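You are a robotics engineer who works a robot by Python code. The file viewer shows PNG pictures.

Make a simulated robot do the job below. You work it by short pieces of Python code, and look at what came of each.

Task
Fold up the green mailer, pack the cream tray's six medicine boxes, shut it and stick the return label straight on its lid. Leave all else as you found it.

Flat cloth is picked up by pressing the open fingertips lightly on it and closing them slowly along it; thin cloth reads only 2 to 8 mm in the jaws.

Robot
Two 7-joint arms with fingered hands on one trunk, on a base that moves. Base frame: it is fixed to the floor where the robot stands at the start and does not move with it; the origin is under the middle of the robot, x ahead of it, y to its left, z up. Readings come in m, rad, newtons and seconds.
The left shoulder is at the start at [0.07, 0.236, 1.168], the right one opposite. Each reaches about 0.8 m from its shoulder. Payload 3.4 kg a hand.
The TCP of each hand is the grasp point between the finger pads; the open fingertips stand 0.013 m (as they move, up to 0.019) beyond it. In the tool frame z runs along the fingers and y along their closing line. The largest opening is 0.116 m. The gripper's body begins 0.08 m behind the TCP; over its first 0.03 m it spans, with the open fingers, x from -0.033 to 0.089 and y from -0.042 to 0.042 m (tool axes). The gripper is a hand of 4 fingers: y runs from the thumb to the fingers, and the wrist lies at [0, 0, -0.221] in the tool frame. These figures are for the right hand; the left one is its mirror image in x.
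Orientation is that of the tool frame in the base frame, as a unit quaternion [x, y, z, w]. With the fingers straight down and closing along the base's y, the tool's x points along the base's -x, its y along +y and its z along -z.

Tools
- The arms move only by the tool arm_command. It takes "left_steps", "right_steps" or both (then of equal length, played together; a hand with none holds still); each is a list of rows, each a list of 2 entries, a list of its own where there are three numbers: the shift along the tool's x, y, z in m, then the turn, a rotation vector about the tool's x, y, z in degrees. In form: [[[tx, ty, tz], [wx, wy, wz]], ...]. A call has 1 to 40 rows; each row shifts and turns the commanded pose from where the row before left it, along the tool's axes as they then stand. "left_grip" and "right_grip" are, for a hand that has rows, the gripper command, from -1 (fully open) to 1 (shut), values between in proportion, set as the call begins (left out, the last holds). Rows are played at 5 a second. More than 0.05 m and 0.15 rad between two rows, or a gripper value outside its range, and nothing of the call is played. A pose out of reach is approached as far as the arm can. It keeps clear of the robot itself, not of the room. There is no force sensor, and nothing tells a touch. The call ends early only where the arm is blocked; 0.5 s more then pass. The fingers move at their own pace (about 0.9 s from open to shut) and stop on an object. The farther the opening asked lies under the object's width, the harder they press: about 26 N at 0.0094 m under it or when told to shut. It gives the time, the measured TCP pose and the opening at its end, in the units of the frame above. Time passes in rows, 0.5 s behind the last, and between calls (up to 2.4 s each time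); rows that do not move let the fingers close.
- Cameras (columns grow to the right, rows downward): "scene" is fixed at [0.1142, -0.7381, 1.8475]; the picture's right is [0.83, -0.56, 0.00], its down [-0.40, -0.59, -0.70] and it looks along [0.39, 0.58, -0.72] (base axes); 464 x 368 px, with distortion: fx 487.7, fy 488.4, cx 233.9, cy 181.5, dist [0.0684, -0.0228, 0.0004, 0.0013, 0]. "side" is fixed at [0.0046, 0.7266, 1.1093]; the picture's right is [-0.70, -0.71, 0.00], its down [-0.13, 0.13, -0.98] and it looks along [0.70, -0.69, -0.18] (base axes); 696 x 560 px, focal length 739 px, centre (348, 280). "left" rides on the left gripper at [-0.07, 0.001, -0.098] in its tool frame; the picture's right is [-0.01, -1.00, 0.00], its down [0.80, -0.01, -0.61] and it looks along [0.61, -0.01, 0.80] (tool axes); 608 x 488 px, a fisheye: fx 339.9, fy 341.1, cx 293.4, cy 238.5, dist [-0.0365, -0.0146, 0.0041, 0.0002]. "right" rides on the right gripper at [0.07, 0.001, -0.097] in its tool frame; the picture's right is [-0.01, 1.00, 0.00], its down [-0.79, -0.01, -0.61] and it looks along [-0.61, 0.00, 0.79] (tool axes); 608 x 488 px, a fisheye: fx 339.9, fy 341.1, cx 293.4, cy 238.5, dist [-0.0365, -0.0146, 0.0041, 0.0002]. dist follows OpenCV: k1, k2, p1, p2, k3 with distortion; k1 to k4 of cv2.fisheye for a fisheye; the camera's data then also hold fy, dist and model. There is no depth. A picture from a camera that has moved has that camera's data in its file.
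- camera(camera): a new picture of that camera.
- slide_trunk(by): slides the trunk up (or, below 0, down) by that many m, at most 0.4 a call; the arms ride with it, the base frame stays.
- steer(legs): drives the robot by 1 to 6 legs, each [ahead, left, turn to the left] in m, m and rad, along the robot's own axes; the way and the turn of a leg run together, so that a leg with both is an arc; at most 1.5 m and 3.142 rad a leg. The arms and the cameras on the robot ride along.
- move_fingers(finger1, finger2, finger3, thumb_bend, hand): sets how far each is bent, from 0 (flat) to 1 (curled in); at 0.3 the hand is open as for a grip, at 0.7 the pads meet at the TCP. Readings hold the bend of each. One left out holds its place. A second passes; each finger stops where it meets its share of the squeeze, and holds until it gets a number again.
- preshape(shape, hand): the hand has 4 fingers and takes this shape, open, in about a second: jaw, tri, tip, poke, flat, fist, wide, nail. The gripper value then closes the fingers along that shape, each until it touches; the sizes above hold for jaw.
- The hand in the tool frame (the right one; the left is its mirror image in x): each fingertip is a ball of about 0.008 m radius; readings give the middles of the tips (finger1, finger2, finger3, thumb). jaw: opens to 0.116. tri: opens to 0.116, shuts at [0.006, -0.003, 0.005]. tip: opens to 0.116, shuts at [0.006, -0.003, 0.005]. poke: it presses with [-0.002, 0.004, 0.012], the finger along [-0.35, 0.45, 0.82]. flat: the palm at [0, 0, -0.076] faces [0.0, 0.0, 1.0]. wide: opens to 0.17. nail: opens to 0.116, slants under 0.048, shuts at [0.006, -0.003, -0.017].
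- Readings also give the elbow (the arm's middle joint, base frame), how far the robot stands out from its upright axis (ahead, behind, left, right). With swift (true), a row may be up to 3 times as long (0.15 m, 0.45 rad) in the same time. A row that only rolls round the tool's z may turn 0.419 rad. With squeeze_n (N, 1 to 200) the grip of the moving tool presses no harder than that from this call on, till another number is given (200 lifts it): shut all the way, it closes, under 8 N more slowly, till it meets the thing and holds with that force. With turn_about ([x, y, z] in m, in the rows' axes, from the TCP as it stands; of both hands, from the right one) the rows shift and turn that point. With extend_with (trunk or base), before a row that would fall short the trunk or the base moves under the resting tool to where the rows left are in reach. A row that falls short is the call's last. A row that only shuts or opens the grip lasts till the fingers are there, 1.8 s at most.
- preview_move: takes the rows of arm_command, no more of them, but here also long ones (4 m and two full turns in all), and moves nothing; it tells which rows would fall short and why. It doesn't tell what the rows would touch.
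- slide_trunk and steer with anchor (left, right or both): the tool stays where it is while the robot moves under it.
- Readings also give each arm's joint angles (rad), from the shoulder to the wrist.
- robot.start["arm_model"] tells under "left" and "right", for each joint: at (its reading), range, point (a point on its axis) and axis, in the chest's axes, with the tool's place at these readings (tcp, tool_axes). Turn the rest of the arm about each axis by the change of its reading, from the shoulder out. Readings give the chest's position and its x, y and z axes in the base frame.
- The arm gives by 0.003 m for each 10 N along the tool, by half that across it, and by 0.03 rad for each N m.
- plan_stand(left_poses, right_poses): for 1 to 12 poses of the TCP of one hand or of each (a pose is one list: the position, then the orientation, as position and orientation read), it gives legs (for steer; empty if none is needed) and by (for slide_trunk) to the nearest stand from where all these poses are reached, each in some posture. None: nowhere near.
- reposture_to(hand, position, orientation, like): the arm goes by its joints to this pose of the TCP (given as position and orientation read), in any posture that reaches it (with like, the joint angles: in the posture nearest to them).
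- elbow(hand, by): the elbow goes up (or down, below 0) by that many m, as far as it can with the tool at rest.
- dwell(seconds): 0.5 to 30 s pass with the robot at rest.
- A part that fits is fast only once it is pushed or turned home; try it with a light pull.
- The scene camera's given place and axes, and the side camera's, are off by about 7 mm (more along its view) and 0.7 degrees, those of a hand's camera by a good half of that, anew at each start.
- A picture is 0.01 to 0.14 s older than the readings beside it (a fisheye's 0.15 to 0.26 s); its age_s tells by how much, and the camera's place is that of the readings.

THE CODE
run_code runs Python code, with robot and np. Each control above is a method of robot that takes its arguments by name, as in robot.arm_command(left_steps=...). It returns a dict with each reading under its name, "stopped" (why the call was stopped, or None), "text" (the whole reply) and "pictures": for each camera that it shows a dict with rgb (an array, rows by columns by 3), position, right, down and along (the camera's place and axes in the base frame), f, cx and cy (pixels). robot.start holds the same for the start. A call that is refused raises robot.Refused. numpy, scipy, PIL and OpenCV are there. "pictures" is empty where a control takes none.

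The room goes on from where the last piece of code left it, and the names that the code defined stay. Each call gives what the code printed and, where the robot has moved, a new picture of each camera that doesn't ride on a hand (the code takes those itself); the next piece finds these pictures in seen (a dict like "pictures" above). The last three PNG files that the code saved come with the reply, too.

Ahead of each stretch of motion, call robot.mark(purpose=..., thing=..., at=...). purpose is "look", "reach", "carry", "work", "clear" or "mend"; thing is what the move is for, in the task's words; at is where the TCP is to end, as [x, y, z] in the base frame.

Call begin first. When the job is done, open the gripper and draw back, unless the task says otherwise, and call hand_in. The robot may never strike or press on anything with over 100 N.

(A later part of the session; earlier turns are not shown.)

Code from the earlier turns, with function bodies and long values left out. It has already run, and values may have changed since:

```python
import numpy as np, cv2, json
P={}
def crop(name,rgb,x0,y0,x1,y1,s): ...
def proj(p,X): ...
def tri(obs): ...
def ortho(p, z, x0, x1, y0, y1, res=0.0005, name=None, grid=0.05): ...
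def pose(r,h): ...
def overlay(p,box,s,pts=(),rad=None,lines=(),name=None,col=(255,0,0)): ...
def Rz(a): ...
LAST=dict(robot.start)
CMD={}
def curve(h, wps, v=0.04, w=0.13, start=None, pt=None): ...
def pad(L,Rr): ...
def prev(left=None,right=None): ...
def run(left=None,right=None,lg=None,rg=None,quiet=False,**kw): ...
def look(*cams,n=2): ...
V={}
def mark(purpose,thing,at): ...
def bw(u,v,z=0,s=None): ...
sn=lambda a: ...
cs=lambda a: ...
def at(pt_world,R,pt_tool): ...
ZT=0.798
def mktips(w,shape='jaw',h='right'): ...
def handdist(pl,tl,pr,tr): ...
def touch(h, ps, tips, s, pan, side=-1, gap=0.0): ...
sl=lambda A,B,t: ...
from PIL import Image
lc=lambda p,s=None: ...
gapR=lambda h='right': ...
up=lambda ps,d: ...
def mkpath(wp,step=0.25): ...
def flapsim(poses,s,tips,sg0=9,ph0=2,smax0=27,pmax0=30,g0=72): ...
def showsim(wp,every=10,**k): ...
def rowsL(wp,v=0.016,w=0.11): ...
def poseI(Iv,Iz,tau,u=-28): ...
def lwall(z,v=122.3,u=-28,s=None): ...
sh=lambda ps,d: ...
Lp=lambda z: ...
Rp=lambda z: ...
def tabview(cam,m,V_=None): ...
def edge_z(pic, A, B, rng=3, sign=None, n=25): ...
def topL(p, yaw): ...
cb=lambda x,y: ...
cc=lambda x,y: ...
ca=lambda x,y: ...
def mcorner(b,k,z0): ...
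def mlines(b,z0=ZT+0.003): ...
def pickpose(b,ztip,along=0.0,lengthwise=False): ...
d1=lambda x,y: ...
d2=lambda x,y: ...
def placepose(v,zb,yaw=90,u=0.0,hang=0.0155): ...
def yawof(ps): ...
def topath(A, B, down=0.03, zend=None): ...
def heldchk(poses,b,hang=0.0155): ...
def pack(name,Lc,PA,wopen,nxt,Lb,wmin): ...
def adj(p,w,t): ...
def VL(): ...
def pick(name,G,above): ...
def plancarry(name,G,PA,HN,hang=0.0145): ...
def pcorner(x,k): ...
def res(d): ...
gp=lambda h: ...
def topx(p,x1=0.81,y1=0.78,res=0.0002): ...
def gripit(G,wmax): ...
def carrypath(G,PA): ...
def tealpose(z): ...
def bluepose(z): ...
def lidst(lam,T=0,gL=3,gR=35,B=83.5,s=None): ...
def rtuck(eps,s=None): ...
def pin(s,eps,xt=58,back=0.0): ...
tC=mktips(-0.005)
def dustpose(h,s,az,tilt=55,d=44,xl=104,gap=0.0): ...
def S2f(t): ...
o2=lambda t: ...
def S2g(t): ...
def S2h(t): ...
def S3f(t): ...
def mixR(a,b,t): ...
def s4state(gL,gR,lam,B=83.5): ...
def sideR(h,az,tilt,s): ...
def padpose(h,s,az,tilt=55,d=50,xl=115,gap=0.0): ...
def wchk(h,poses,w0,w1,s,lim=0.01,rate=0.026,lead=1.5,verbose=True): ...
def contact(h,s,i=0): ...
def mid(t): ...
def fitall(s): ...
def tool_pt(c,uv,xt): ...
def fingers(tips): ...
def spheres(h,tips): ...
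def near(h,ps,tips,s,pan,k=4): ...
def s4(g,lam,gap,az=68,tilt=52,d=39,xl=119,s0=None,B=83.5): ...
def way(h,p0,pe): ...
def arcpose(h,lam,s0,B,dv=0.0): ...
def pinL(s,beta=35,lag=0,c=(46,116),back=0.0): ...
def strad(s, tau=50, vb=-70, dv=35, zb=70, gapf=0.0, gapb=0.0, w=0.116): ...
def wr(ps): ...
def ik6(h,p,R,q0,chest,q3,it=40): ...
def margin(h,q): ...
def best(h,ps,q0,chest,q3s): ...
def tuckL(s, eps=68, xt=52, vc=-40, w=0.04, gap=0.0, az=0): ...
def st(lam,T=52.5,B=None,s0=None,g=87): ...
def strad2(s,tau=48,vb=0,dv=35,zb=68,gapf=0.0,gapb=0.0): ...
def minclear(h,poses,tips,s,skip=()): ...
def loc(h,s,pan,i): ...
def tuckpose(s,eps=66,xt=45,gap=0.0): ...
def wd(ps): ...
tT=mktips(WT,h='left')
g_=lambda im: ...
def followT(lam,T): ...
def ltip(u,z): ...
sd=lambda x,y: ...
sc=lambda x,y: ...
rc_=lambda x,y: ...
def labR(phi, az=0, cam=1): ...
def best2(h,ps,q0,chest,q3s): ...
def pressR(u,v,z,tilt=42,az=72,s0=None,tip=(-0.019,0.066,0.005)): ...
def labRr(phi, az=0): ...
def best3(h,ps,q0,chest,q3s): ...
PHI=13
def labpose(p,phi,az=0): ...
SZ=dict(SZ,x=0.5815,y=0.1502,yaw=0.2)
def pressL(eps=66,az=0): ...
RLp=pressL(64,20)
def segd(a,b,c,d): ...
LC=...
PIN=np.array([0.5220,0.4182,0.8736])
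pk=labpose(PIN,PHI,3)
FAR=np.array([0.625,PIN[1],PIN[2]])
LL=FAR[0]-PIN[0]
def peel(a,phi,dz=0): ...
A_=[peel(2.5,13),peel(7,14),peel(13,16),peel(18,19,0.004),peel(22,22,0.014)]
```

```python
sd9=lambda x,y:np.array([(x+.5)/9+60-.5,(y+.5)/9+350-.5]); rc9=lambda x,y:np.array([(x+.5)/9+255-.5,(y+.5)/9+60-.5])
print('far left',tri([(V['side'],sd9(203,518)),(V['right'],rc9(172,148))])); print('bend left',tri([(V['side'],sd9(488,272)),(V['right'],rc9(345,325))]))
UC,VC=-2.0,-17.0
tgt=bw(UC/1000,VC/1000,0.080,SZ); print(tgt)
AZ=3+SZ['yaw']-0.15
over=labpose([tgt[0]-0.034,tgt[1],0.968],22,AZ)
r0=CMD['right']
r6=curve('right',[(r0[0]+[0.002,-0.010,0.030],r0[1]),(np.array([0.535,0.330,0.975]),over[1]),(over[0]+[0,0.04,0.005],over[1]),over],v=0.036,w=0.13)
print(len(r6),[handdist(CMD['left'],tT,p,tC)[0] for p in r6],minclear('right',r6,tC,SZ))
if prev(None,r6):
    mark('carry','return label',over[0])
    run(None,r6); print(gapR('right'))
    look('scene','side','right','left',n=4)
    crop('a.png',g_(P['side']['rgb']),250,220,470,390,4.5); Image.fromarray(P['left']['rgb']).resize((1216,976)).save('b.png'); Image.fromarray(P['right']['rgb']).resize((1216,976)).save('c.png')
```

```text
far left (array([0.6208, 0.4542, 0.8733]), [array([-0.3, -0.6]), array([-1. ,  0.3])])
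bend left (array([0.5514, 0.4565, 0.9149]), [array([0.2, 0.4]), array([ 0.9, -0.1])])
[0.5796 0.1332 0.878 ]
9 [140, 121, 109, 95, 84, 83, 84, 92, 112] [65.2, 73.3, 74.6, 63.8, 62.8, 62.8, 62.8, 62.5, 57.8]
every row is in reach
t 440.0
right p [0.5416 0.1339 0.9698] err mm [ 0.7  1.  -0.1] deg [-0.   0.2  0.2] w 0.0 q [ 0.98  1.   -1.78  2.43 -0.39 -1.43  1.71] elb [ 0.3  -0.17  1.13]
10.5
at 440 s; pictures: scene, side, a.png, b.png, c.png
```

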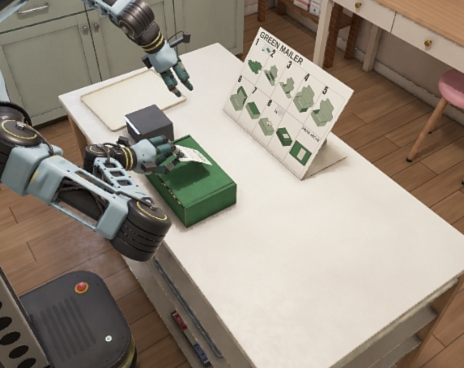

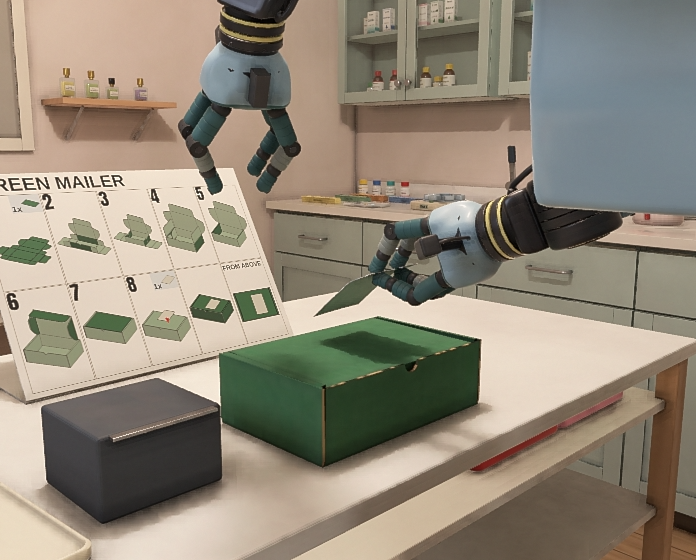

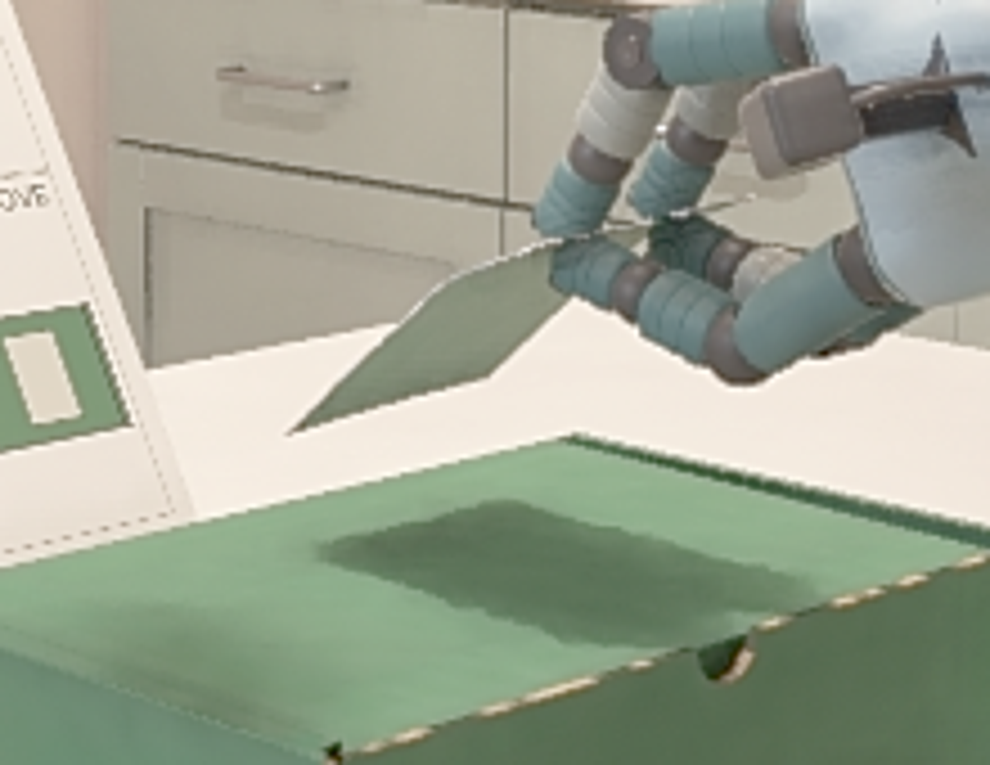

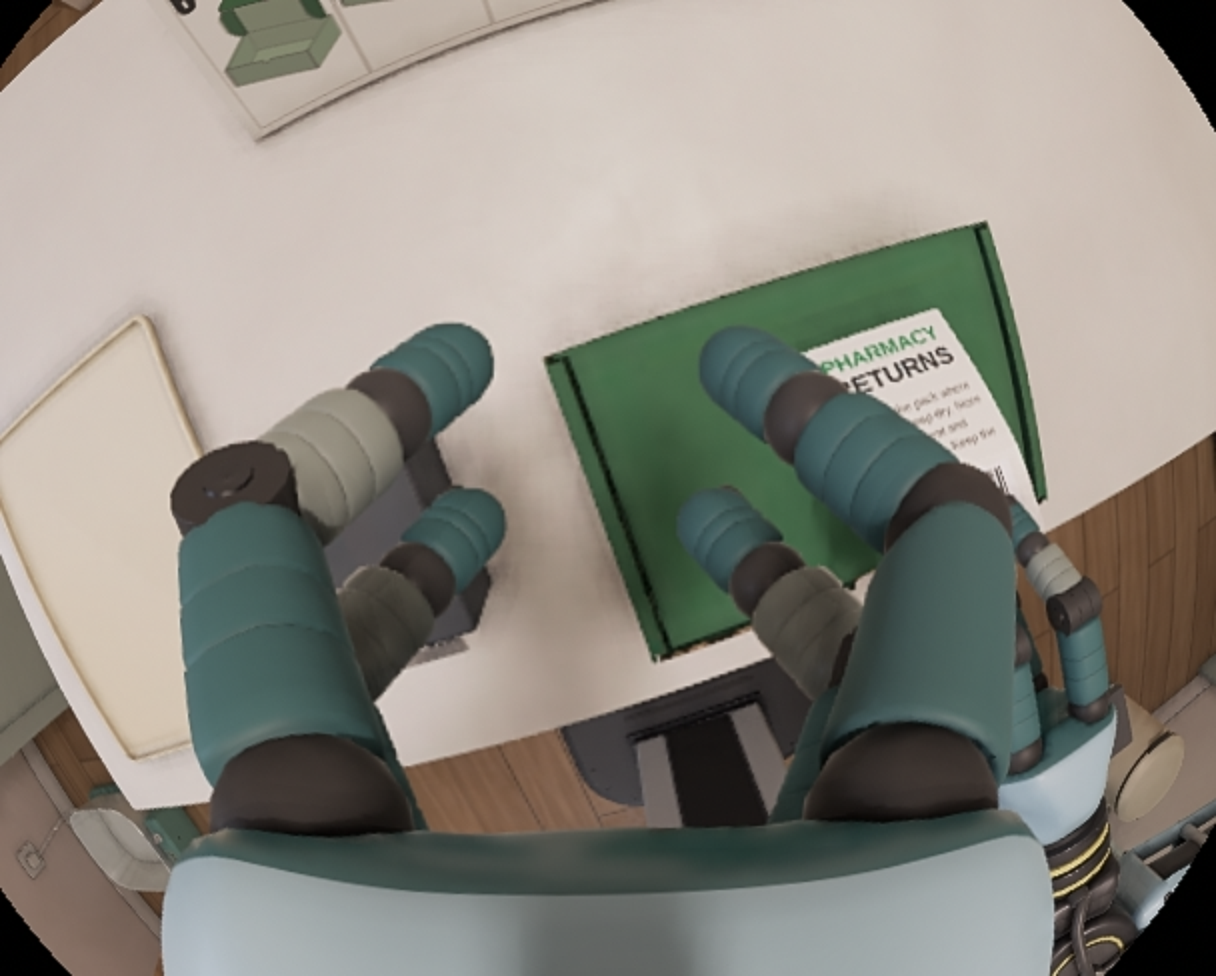

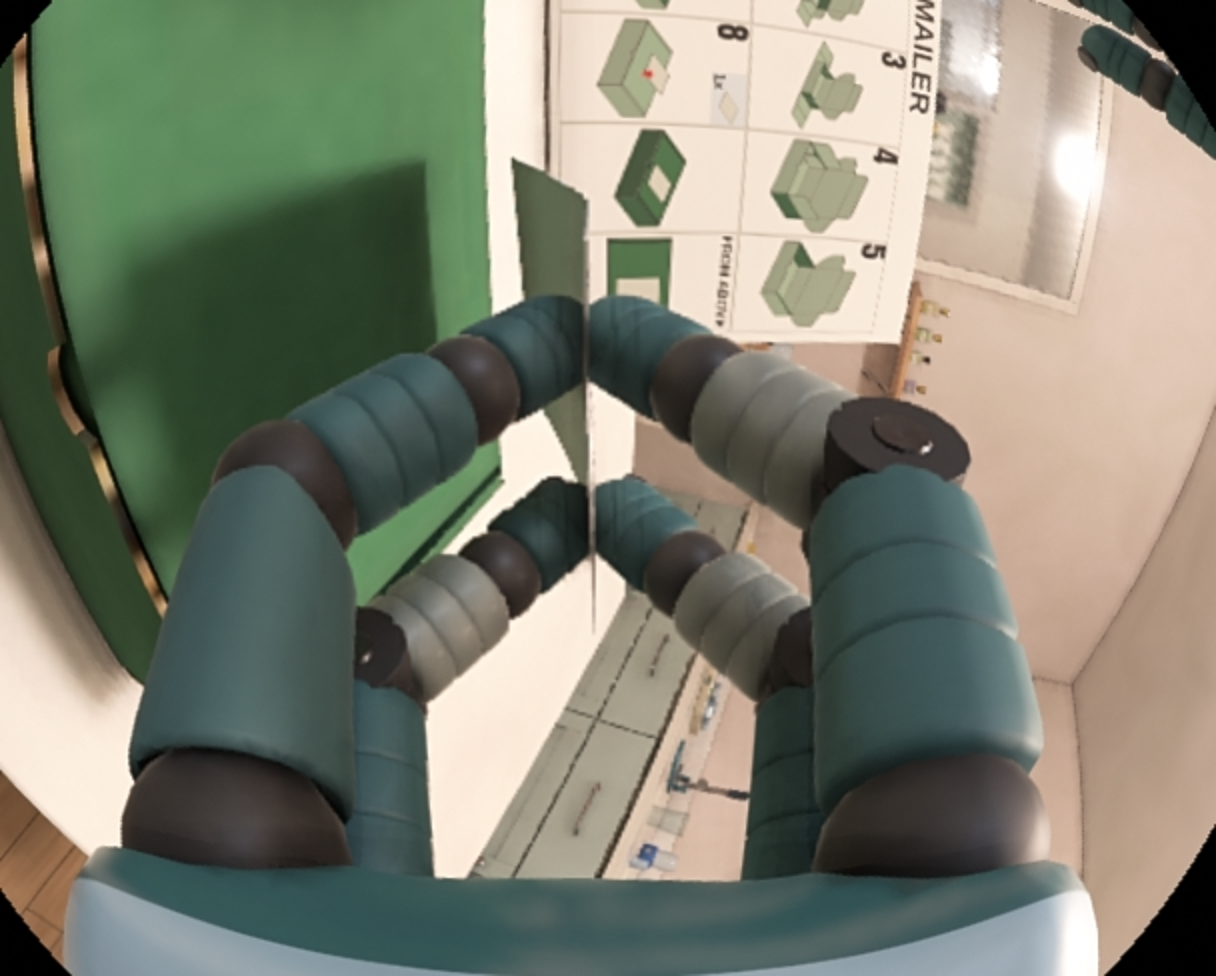

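```python
sa=lambda x,y:np.array([(x+.5)/4.5+250-.5,(y+.5)/4.5+220-.5]); h_=lambda x,y:np.array([(x+.5)/2-.5,(y+.5)/2-.5])
FL,e1_=tri([(V['side'],sa(285,436)),(V['right'],h_(512,157))]); FRr,e2_=tri([(V['side'],sa(489,377)),(V['left'],h_(937,308))]); Bn,e3_=tri([(V['side'],sa(447,281)),(V['right'],h_(586,198))])
NR,e4_=tri([(V['left'],h_(1040,530)),(V['side'],sa(758,197))])
print(FL,e1_);print(FRr,e2_);print(Bn,e3_);print(NR,e4_)
P0,R=pose(LAST,'right'); pc=P0+R@[0,0,0.0035]
for n,X in (('FL',FL),('FR',FRr),('bend',Bn),('NR',NR)): print(n,np.round((X-P0)@R*1000,1),np.round(lc(X,SZ),1))
print('pinch',np.round(lc(pc,SZ),1),'far edge yaw',np.degrees(np.arctan2(-(FL-FRr)[0],(FL-FRr)[1])),'far part',np.linalg.norm(FL-Bn),np.degrees(np.arctan2((Bn-FL)[2],(FL-Bn)[0])))
overlay(V['left'],(380,130,560,290),5,pts=[FL,FRr,Bn,NR],name='a.png')
```

```text
[0.6305 0.1694 0.9071] [array([-0.1, -0.2]), array([-0.5,  0.1])]
[0.632  0.0924 0.9107] [array([ 0.5, -0.2]), array([-0.6, -0.2])]
[0.5697 0.1707 0.9561] [array([-0., -0.]), array([-0.1,  0. ])]
[0.5358 0.0958 0.9719] [array([0.3, 0.1]), array([-0.2,  0.2])]
FL [ 30.5 -23.7 107.7] [ 49.   19.1 109.1]
FR [-46.5 -21.5 103.8] [ 50.3 -57.9 112.7]
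bend [35.2 -1.3 33.1] [-11.7  20.5 158.1]
NR [-37.7  -1.   -8.1] [-45.9 -54.2 173.9]
pinch [-36.7 -16.  170.5] far edge yaw 1.1380056107114829 far part 0.0780368027060767 38.83269225017098
at 440 s; pictures: a.png
```

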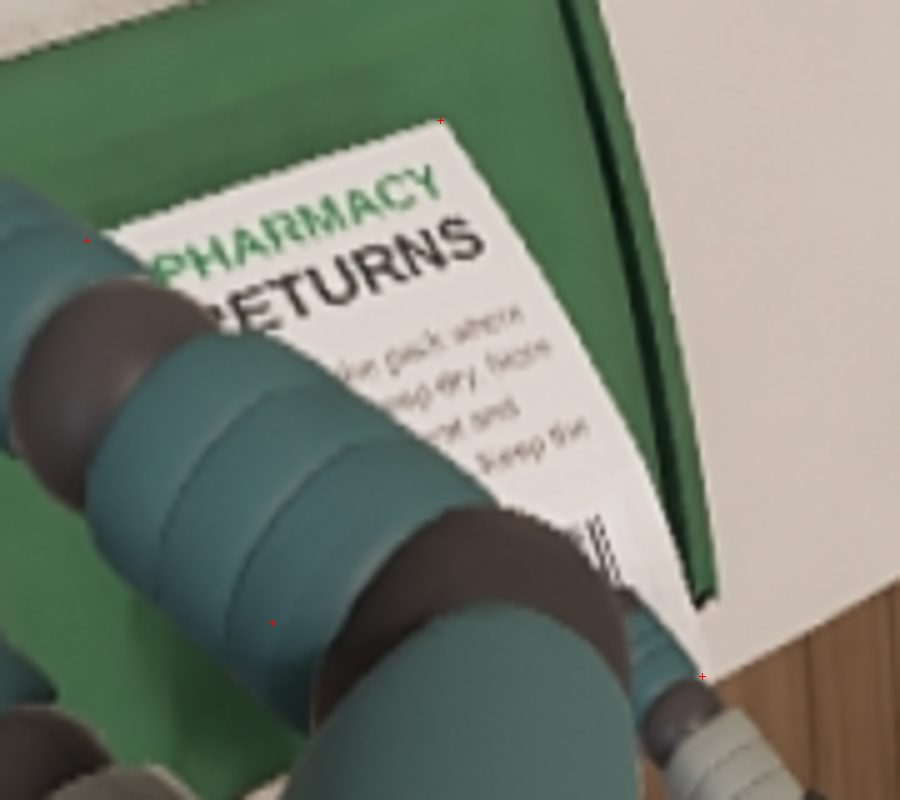

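```python
AZ2=AZ+0.6; ZL=80.4
def labAt(u,h,phi,v=VC+1.5): return labpose(bw(u/1000,v/1000,(ZL+h)/1000,SZ),phi,AZ2)
print(np.round(lc(CMD['right'][0]+CMD['right'][1]@[0,0,0.005],SZ),1))
lay=[labAt(*k) for k in ((-33,80,22),(-31,68,22.5),(-31,60,23.5),(-33.5,51,25.5),(-36.5,42,28),(-38.5,36,30),(-39,34,31))]
def pressAt(u,gap,v=VC,R=None):
    R=RLp if R is None else R
    return touch('left',at(bw(u/1000,v/1000,0.092,SZ),R,[0.019,0,0.005]),tT,SZ,'L',gap=gap)
RLp2=pressL(68,12)
pa=pressAt(38,0.02,R=RLp2); pb=pressAt(38,0.004,R=RLp2); pc_=pressAt(38,-0.003,R=RLp2)
l6=curve('left',[(np.array([0.655,0.190,0.990]),sl(RLp,RLp2,0.6)),(pa[0]+[0.004,0.006,0.012],RLp2),pa],v=0.032,w=0.13)
l6=l6+[pb,pressAt(38,-0.0005,R=RLp2),pc_,pc_]
L_,R_=pad(l6,lay); print(len(l6),len(lay),[handdist(a_,tT,b_,tC)[0] for a_,b_ in zip(L_,R_)],minclear('right',lay,tC,SZ),minclear('right',[lay[-1]],mktips(0.01),SZ))
print([np.round(lc(pc_[0]+pc_[1]@t_,SZ),1) for t_ in tT])
prev(l6,lay)
```

```text
[-36.  -16.9 170. ]
11 7 [95, 82, 70, 65, 57, 47, 33, 24, 22, 21, 21] [48.5, 37.2, 30.1, 22.1, 14.7, 10.2, 9.1] [5.1]
[array([78. ,  1. , 99.4]), array([43.6,  8.4, 85.2]), array([ 32.6, -42.4,  85.2]), array([ 67. , -49.9,  99.4])]
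every row is in reach
at 440 s; pictures: scene, side
```

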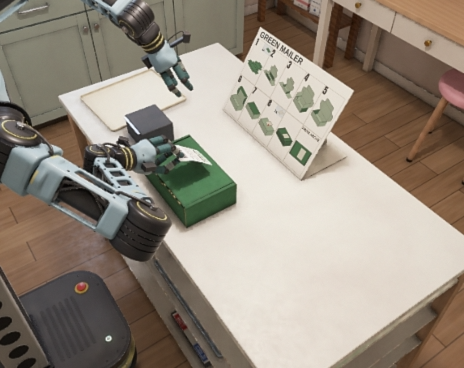

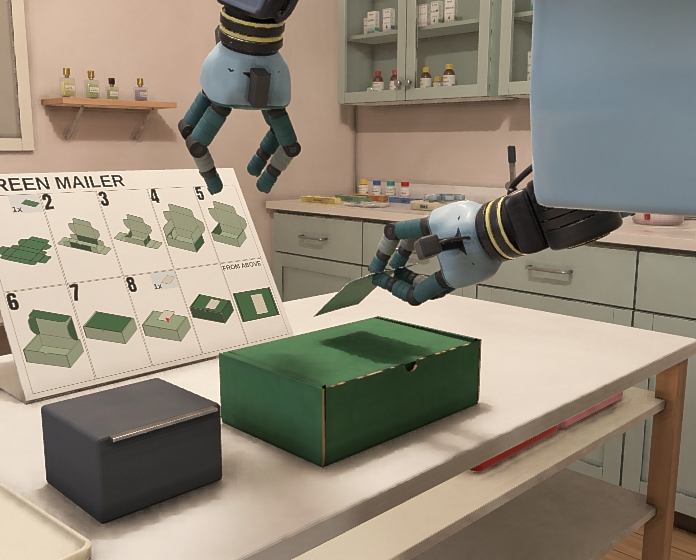

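```python
print(SZ, ZL, UC, VC)
print(len(lay), len(l6))
print(CMD)
look('scene','side','left','right')
from PIL import Image
Image.fromarray(P['left']['rgb']).save('l.png'); Image.fromarray(P['right']['rgb']).save('r.png'); Image.fromarray(P['side']['rgb']).save('s.png')
```

```text
{'x': 0.5815, 'y': 0.1502, 'z': 0.79925, 'yaw': 0.2, 'B': 90, 'L': 90.5, 'DR': 88, 'T': 90, 'F': 90, 'roll': 0, 'pitch': 0, 'EFR': 90, 'EBR': 90, 'SR': 88.5, 'AR': 82, 'IR': 100, 'EBL': 90, 'EFL': 90, 'SL': 89, 'AL': 82, 'IL': 99, 'DL': 88} 80.4 -2.0 -17.0
7 11
{'left': (array([0.645, 0.265, 1.075]), array([[-0.8446,  0.342 ,  0.4119],
       [ 0.3074,  0.9397, -0.1499],
       [-0.4384,  0.    , -0.8988]])), 'right': (array([0.5409, 0.1329, 0.9699]), array([[-0.0532,  0.3741,  0.9259],
       [ 0.9986,  0.0199,  0.0493],
       [-0.    ,  0.9272, -0.3746]]))}
at 440 s; pictures: l.png, r.png, s.png
```

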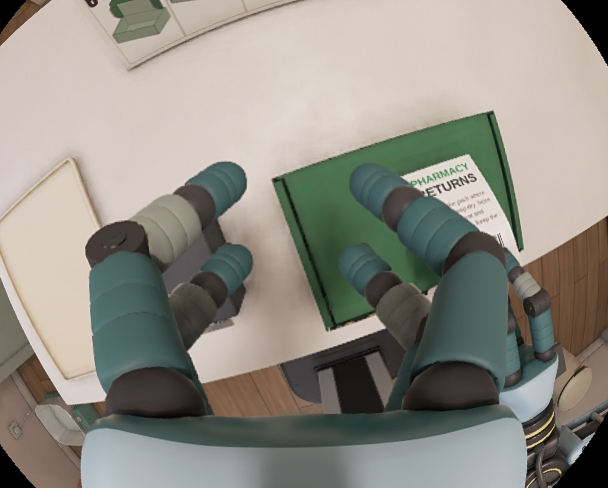

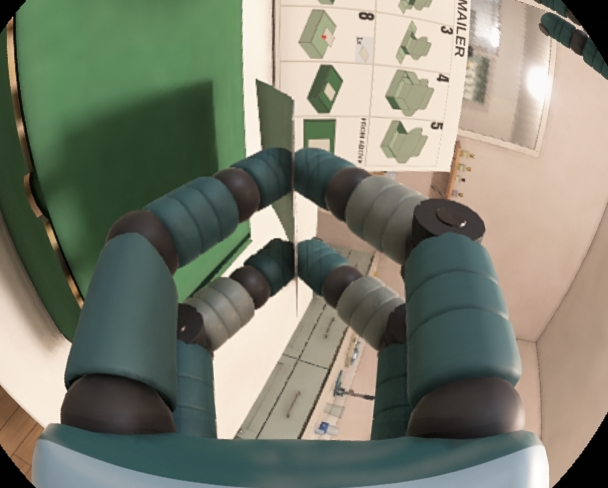

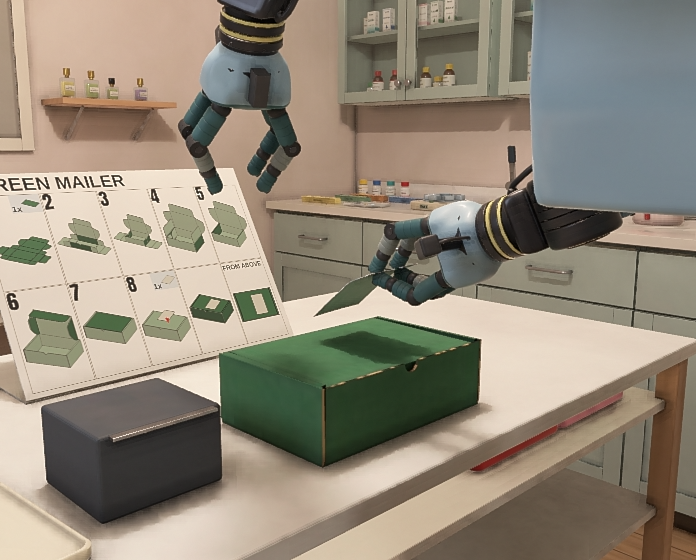

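```python
print(AZ2)
for a in lay: print('R',lc(a[0],SZ), np.round(a[1][:,2],3))
for a in l6: print('L',lc(a[0],SZ), np.round(a[1][:,2],3))
print(RLp2)
def rect(u0,u1,v0,v1,z): return [bw(u/1000,v/1000,z/1000,SZ) for u,v in ((u0,v0),(u1,v0),(u1,v1),(u0,v1),(u0,v0))]
overlay(V['left'],(260,90,580,350),3,lines=[rect(-59,55,-55,21,ZL)],name='l.png')
overlay(V['scene'],(150,60,400,260),4,lines=[rect(-59,55,-55,21,ZL)],name='sc.png')
crop('r.png',P['right']['rgb'],270,0,480,190,5)
```

```text
3.6500000000000004
R [-37.6 -15.8 162.3] [ 0.925  0.059 -0.375]
R [-35.6 -15.8 150.3] [ 0.922  0.059 -0.383]
R [-35.6 -15.8 142.4] [ 0.915  0.058 -0.399]
R [-38.  -15.8 133.6] [ 0.901  0.057 -0.431]
R [-40.9 -15.8 124.7] [ 0.881  0.056 -0.469]
R [-42.8 -15.8 118.9] [ 0.864  0.055 -0.5  ]
R [-43.3 -15.8 117. ] [ 0.855  0.055 -0.515]
L [ 69.6  95.5 254.8] [ 0.406 -0.139 -0.903]
L [ 72.6  76.  232.5] [ 0.399 -0.127 -0.908]
L [ 73.6  56.1 210.3] [ 0.392 -0.115 -0.913]
L [ 73.5  36.  188.3] [ 0.385 -0.104 -0.917]
L [ 69.2  14.8 167.8] [ 0.378 -0.094 -0.921]
L [ 61.5  -5.3 147.2] [ 0.371 -0.083 -0.925]
L [ 53.2 -20.3 123. ] [ 0.366 -0.078 -0.927]
L [ 53.4 -20.3 107. ] [ 0.366 -0.078 -0.927]
L [ 53.4 -20.3 102.5] [ 0.366 -0.078 -0.927]
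L [ 53.4 -20.3  96.9] [ 0.366 -0.078 -0.927]
L [ 53.4 -20.3  96.9] [ 0.366 -0.078 -0.927]
[[-0.9069  0.2079  0.3664]
 [ 0.1928  0.9781 -0.0779]
 [-0.3746 -0.     -0.9272]]
at 440 s; pictures: l.png, sc.png, r.png
```

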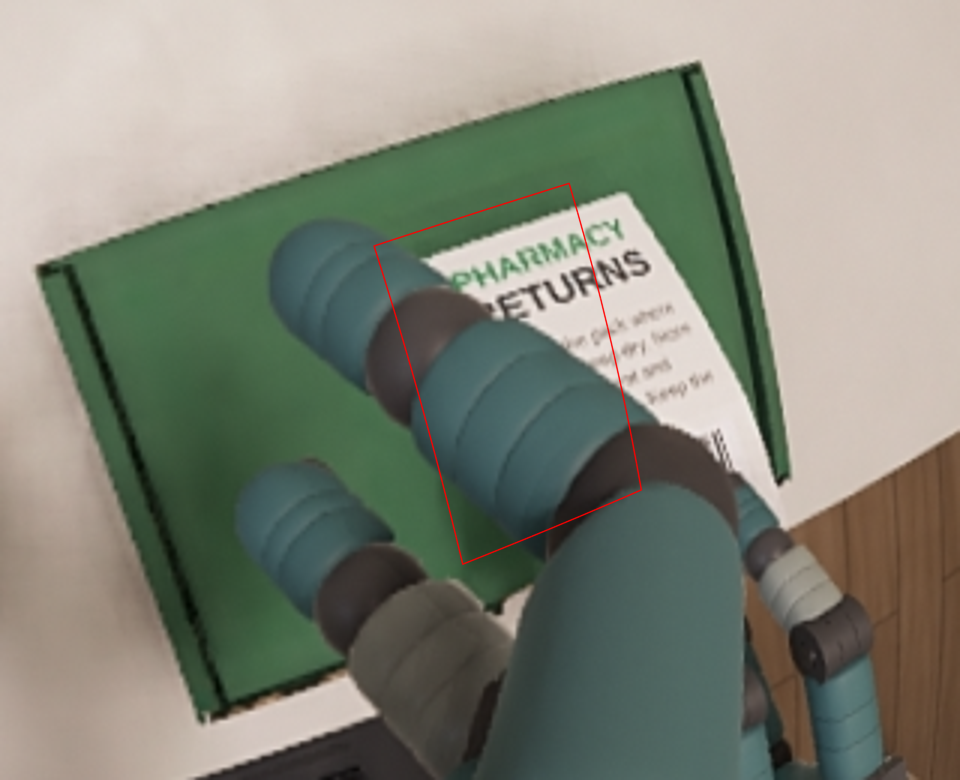

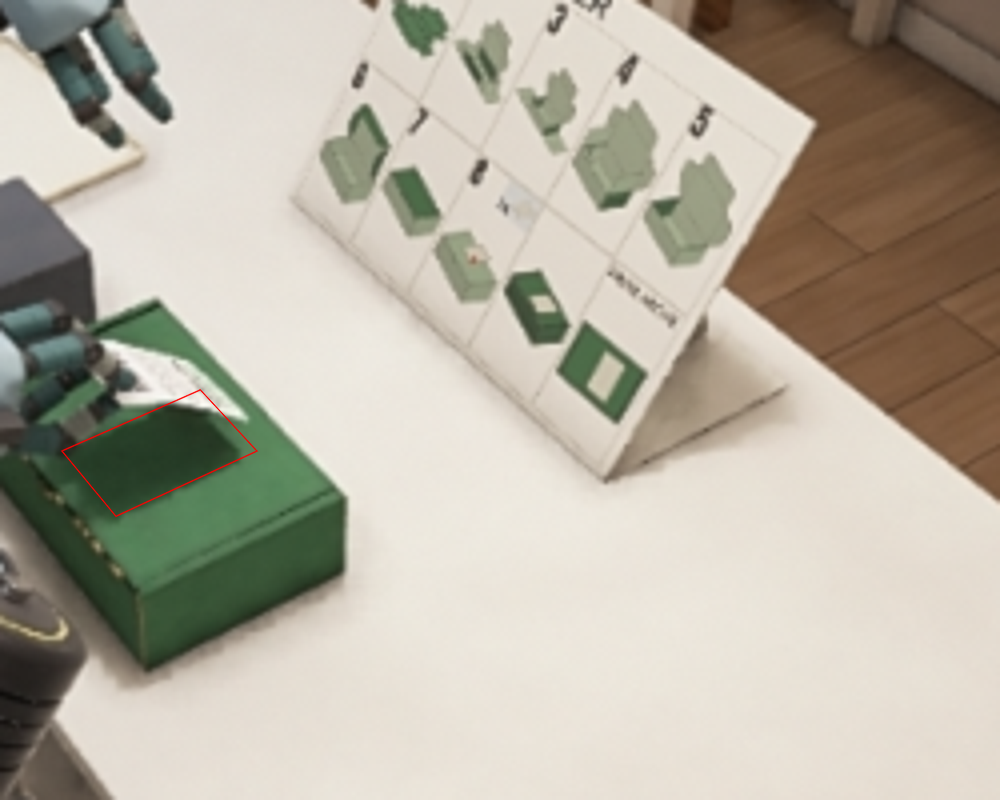

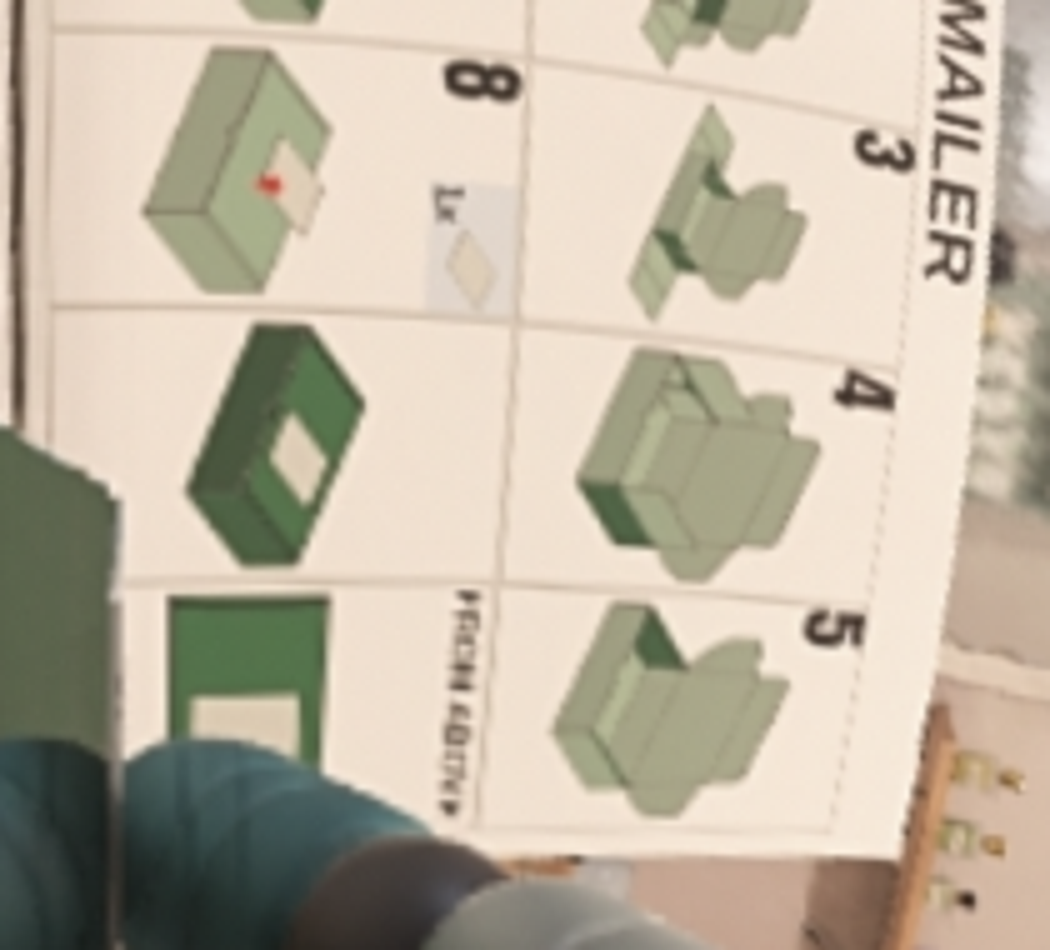

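```python
mark('carry','return label',lay[-1][0])
ok=run(l6[:7],lay)
look('scene','side','left','right')
overlay(V['left'],(120,60,540,420),2.3,lines=[rect(-59,55,-55,21,ZL)],name='l.png')
overlay(V['scene'],(120,100,280,240),6,lines=[rect(-59,55,-55,21,ZL)],name='sc.png')
overlay(V['side'],(200,220,520,470),3.2,lines=[rect(-59,55,-55,21,ZL)],name='s.png')
```

```text
t 442.8
left p [0.6342 0.1295 0.921 ] err mm [-0.6 -0.6  0. ] deg [ 0.2  0.1 -0.3] w 0.0361 q [ 1.58 -0.31 -2.    0.94 -1.67  1.04 -0.43] elb [0.42 0.41 1.22]
right p [0.5374 0.1351 0.9153] err mm [-0.9  0.8  0.3] deg [ 0.2 -0.1  0.2] w 0.0 q [ 0.96  0.96 -1.8   2.33 -0.27 -1.34  1.72] elb [ 0.31 -0.17  1.12]
at 443 s; pictures: scene, side, l.png, sc.png, s.png
```

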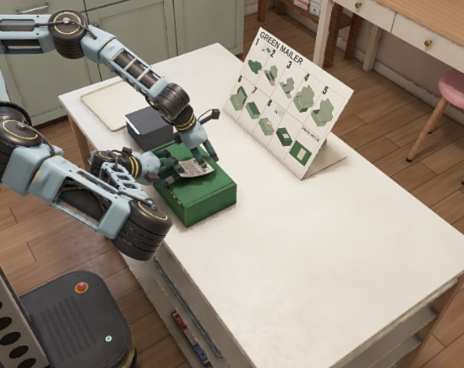

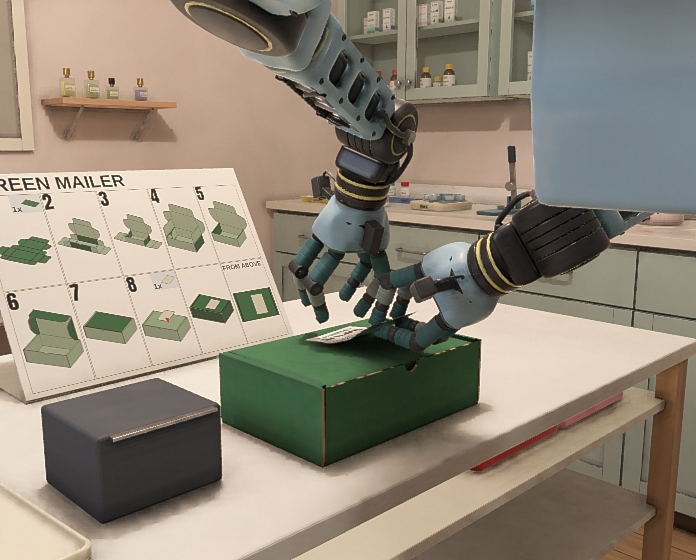

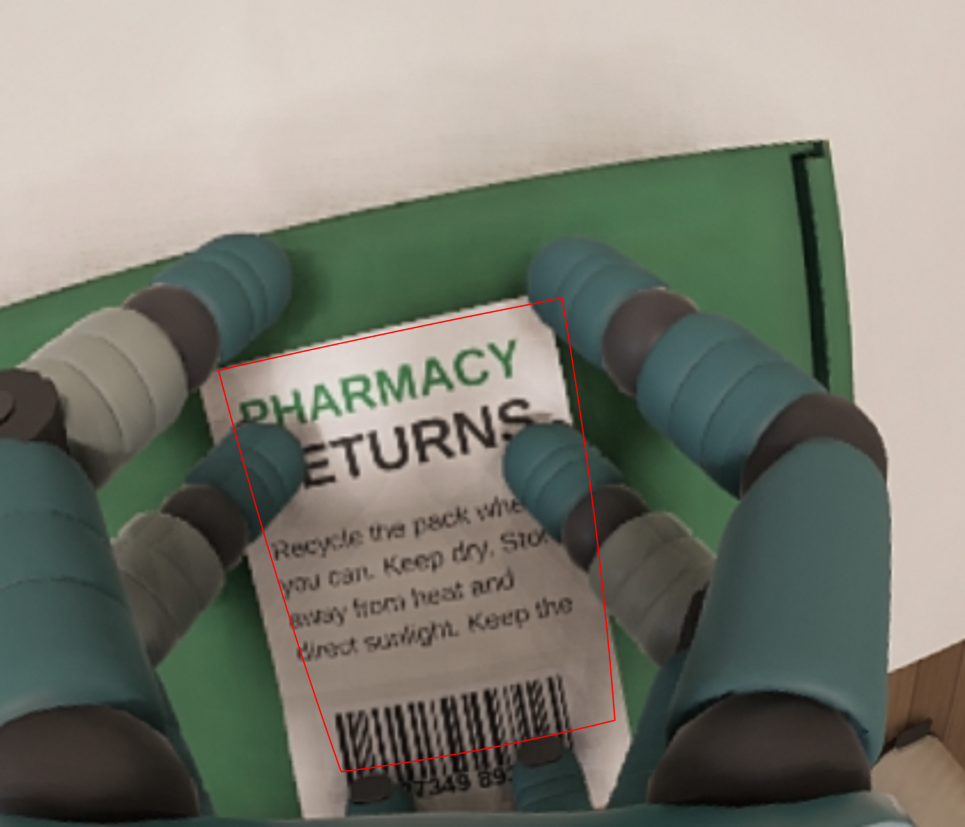

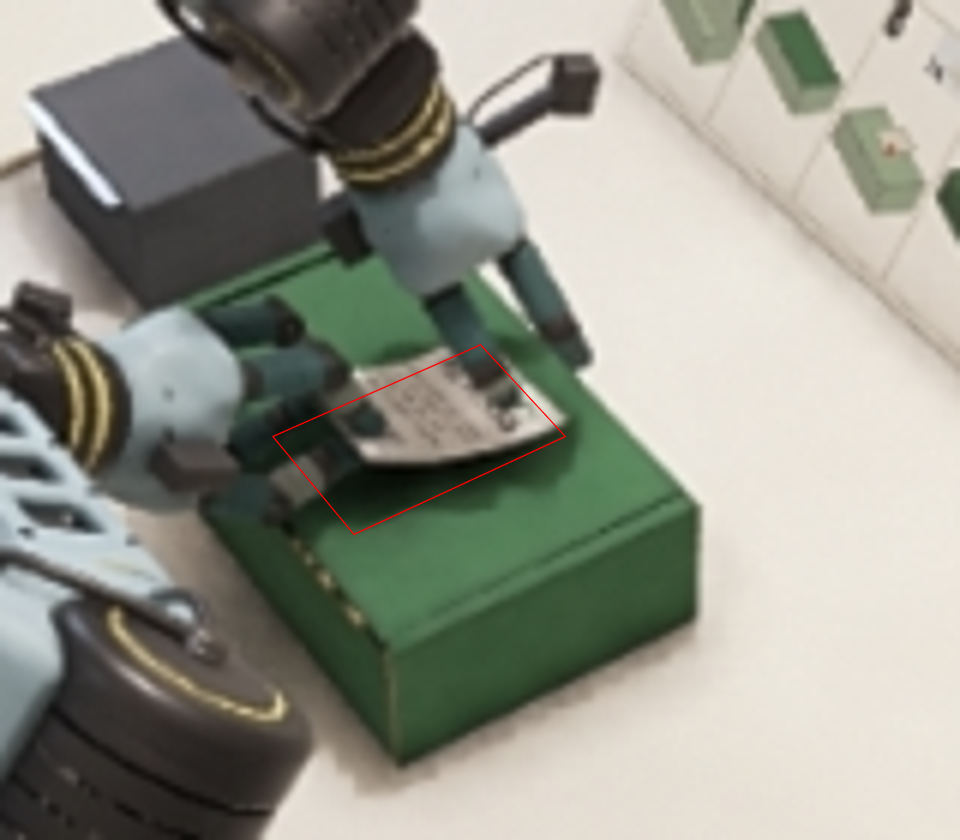

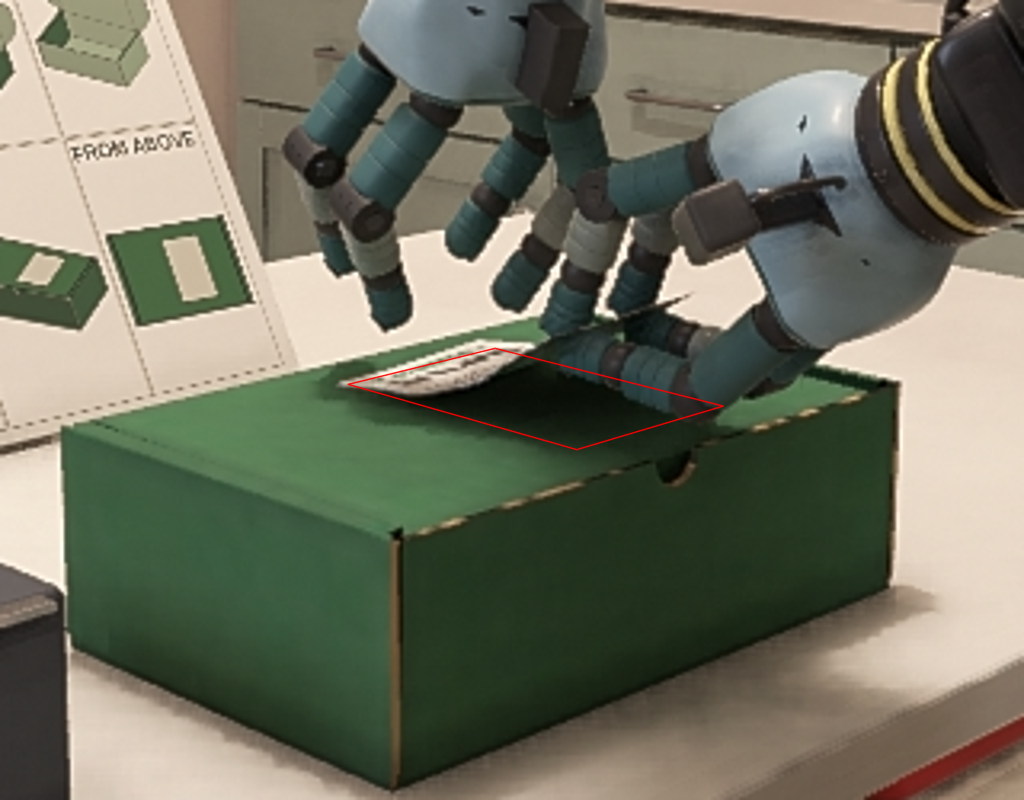

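```python
im=ortho(V['left'],ZT+ZL/1000,0.50,0.69,0.02,0.26,res=0.00025,name='l.png',grid=0.02)
from scipy.ndimage import gaussian_filter, map_coordinates
def edgefit(p,z,u0,u1,vs,ch,sign,along='u'):
    out=[]
    img=gaussian_filter(ch(p['rgb'].astype(float)),0.6)
    for v in vs:
        us=np.arange(u0,u1,0.1)
        X=np.array([bw(u/1000,v/1000,z/1000,SZ) if along=='u' else bw(v/1000,u/1000,z/1000,SZ) for u in us]); uv=proj(p,X)
        f=map_coordinates(img,[uv[:,1],uv[:,0]],order=1); g=np.gradient(gaussian_filter(f,4))*sign
        out.append(us[np.argmax(g)])
    out=np.array(out); A=np.polyfit(vs,out,1); return round(np.degrees(np.arctan(A[0])),2),round(float(np.mean(out)),1),np.round(out-np.polyval(A,vs),1)
red=lambda a:a[...,0]
print('label far',edgefit(V['left'],ZL,52,64,np.arange(-42,18,5.),red,-1))
print('box back',edgefit(V['left'],ZL,72,95,np.r_[np.arange(-110,-5,10.),np.arange(45,60,5.)],red,1))
```

```text
label far (np.float64(-1.47), 56.0, array([-0. ,  0.1, -0.1, -0. , -0. ,  0. ,  0. , -0.1,  0.1, -0.1,  0.1, -0. ]))
box back (np.float64(-0.02), 81.5, array([-0.2,  0. ,  0. ,  0. ,  0.2, -0. , -0. ,  0.1, -0. , -0. , -0. , -0. , -0. ,  0. ]))
at 443 s; pictures: l.png
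```

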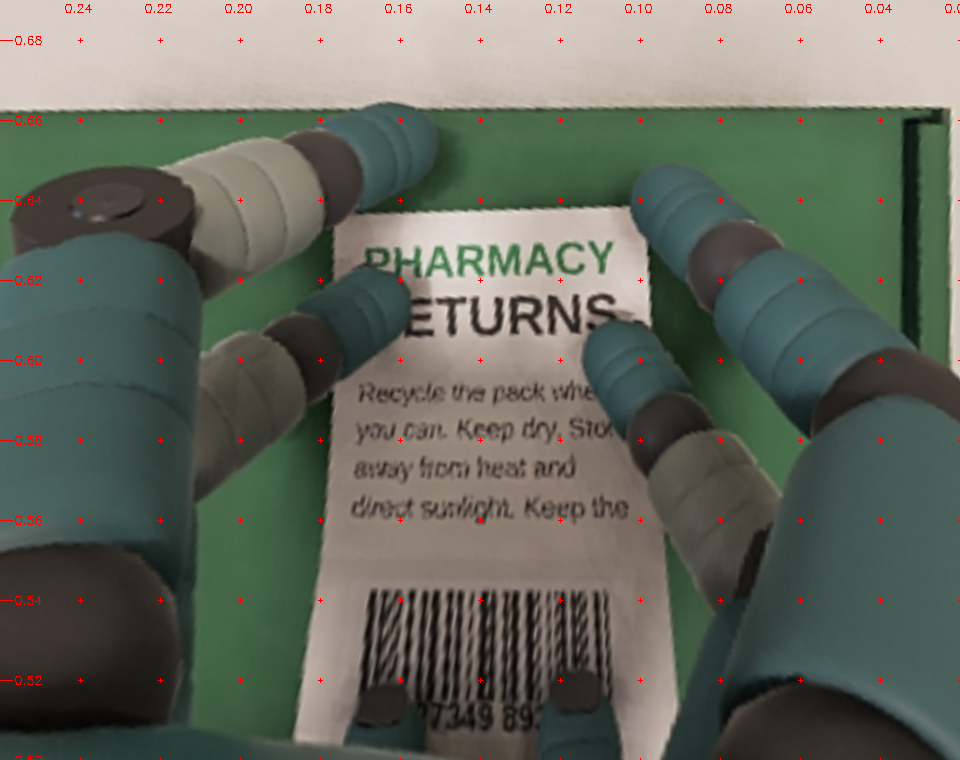

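```python
p,R=CMD['right']; piv=p+R@np.array([0,0,0.005])
Rc=Rz(-1.4); print(np.round(Rc,3))
r1=(piv+Rc@(p-piv),Rc@R)
mark('work','return label',l6[-1][0])
ok=run(l6[7:],[r1])
look('scene','side','left','right')
im=ortho(V['left'],ZT+ZL/1000,0.50,0.69,0.02,0.26,res=0.00025,name='l.png',grid=0.02)
overlay(V['side'],(200,220,520,470),3.2,lines=[rect(-59,55,-55,21,ZL)],name='s.png')
print('label far',edgefit(V['left'],ZL,52,64,np.arange(-40,5,5.),red,-1))
print('box back',edgefit(V['left'],ZL,72,95,np.r_[np.arange(-110,-5,10.)],red,1))
print(LAST['text'])
```

```text
[[ 1.     0.024  0.   ]
 [-0.024  1.    -0.   ]
 [-0.     0.     1.   ]]
t 443.6
left p [0.6334 0.1294 0.9008] err mm [-1.6 -0.7  5.9] deg [ 0.2  0.1 -0.3] w 0.0362 q [ 1.53 -0.33 -2.02  0.88 -1.68  1.02 -0.44] elb [0.42 0.4  1.21]
right p [0.5394 0.1347 0.9163] err mm [1.1 0.3 1.3] deg [ 0.2 -0.   0.2] w 0.0 q [ 0.95  0.95 -1.79  2.33 -0.26 -1.37  1.73] elb [ 0.31 -0.16  1.12]
label far (np.float64(-0.23), 54.0, array([ 0.1, -0. , -0.1, -0. ,  0. ,  0. , -0. ,  0.1, -0. ]))
box back (np.float64(-0.01), 81.4, array([-0. , -0. , -0. ,  0.1,  0.1,  0.1, -0. ,  0.1, -0. , -0. , -0. ]))
t: 443.6
left_position: [0.6334, 0.1294, 0.9008]
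left_orientation: [0.105, 0.976, -0.019, 0.189]
left_width: 0.0362
left_shape: jaw
left_bend: [0.58, 0.58, 0.58, 0.57]
left_fingertips: [[-0.019, 0.0269, 0.0048], [0.0192, 0.026, 0.0042], [0.0192, -0.0247, 0.0041], [-0.0177, -0.0257, 0.0055]]
left_joint angles: [1.529, -0.332, -2.025, 0.881, -1.684, 1.018, -0.438]
left_elbow: [0.4151, 0.4046, 1.2085]
right_position: [0.5394, 0.1347, 0.9163]
right_orientation: [0.603, 0.628, 0.357, 0.34]
right_width: 0.0
right_shape: jaw
right_bend: [0.71, 0.71, 0.72, 0.72]
right_fingertips: [[0.0195, 0.0052, 0.0047], [-0.0185, 0.0051, 0.0045], [-0.019, -0.0053, 0.0035], [0.0192, -0.0047, 0.0028]]
right_joint angles: [0.953, 0.946, -1.789, 2.325, -0.265, -1.368, 1.726]
right_elbow: [0.3119, -0.162, 1.1196]
left joints allow a turn about the tool's z of: [2.443, -3.491]
right joints allow a turn about the tool's z of: [2.793, -5.236]
trunk travel left (down, up): [-0.737, 0.203]
robot x, y, heading: [0.0967, 0.2819, -0.009]
stands out: [0.584, 0.263, 0.302, 0.508]
chest position: [0.0979, 0.2798, 1.2306]
chest axes: [[1.0, -0.0033, -0.0013], [0.0033, 1.0, 0.0011], [0.0013, -0.0011, 1.0]]
at 444 s; pictures: scene, side, l.png, s.png
```

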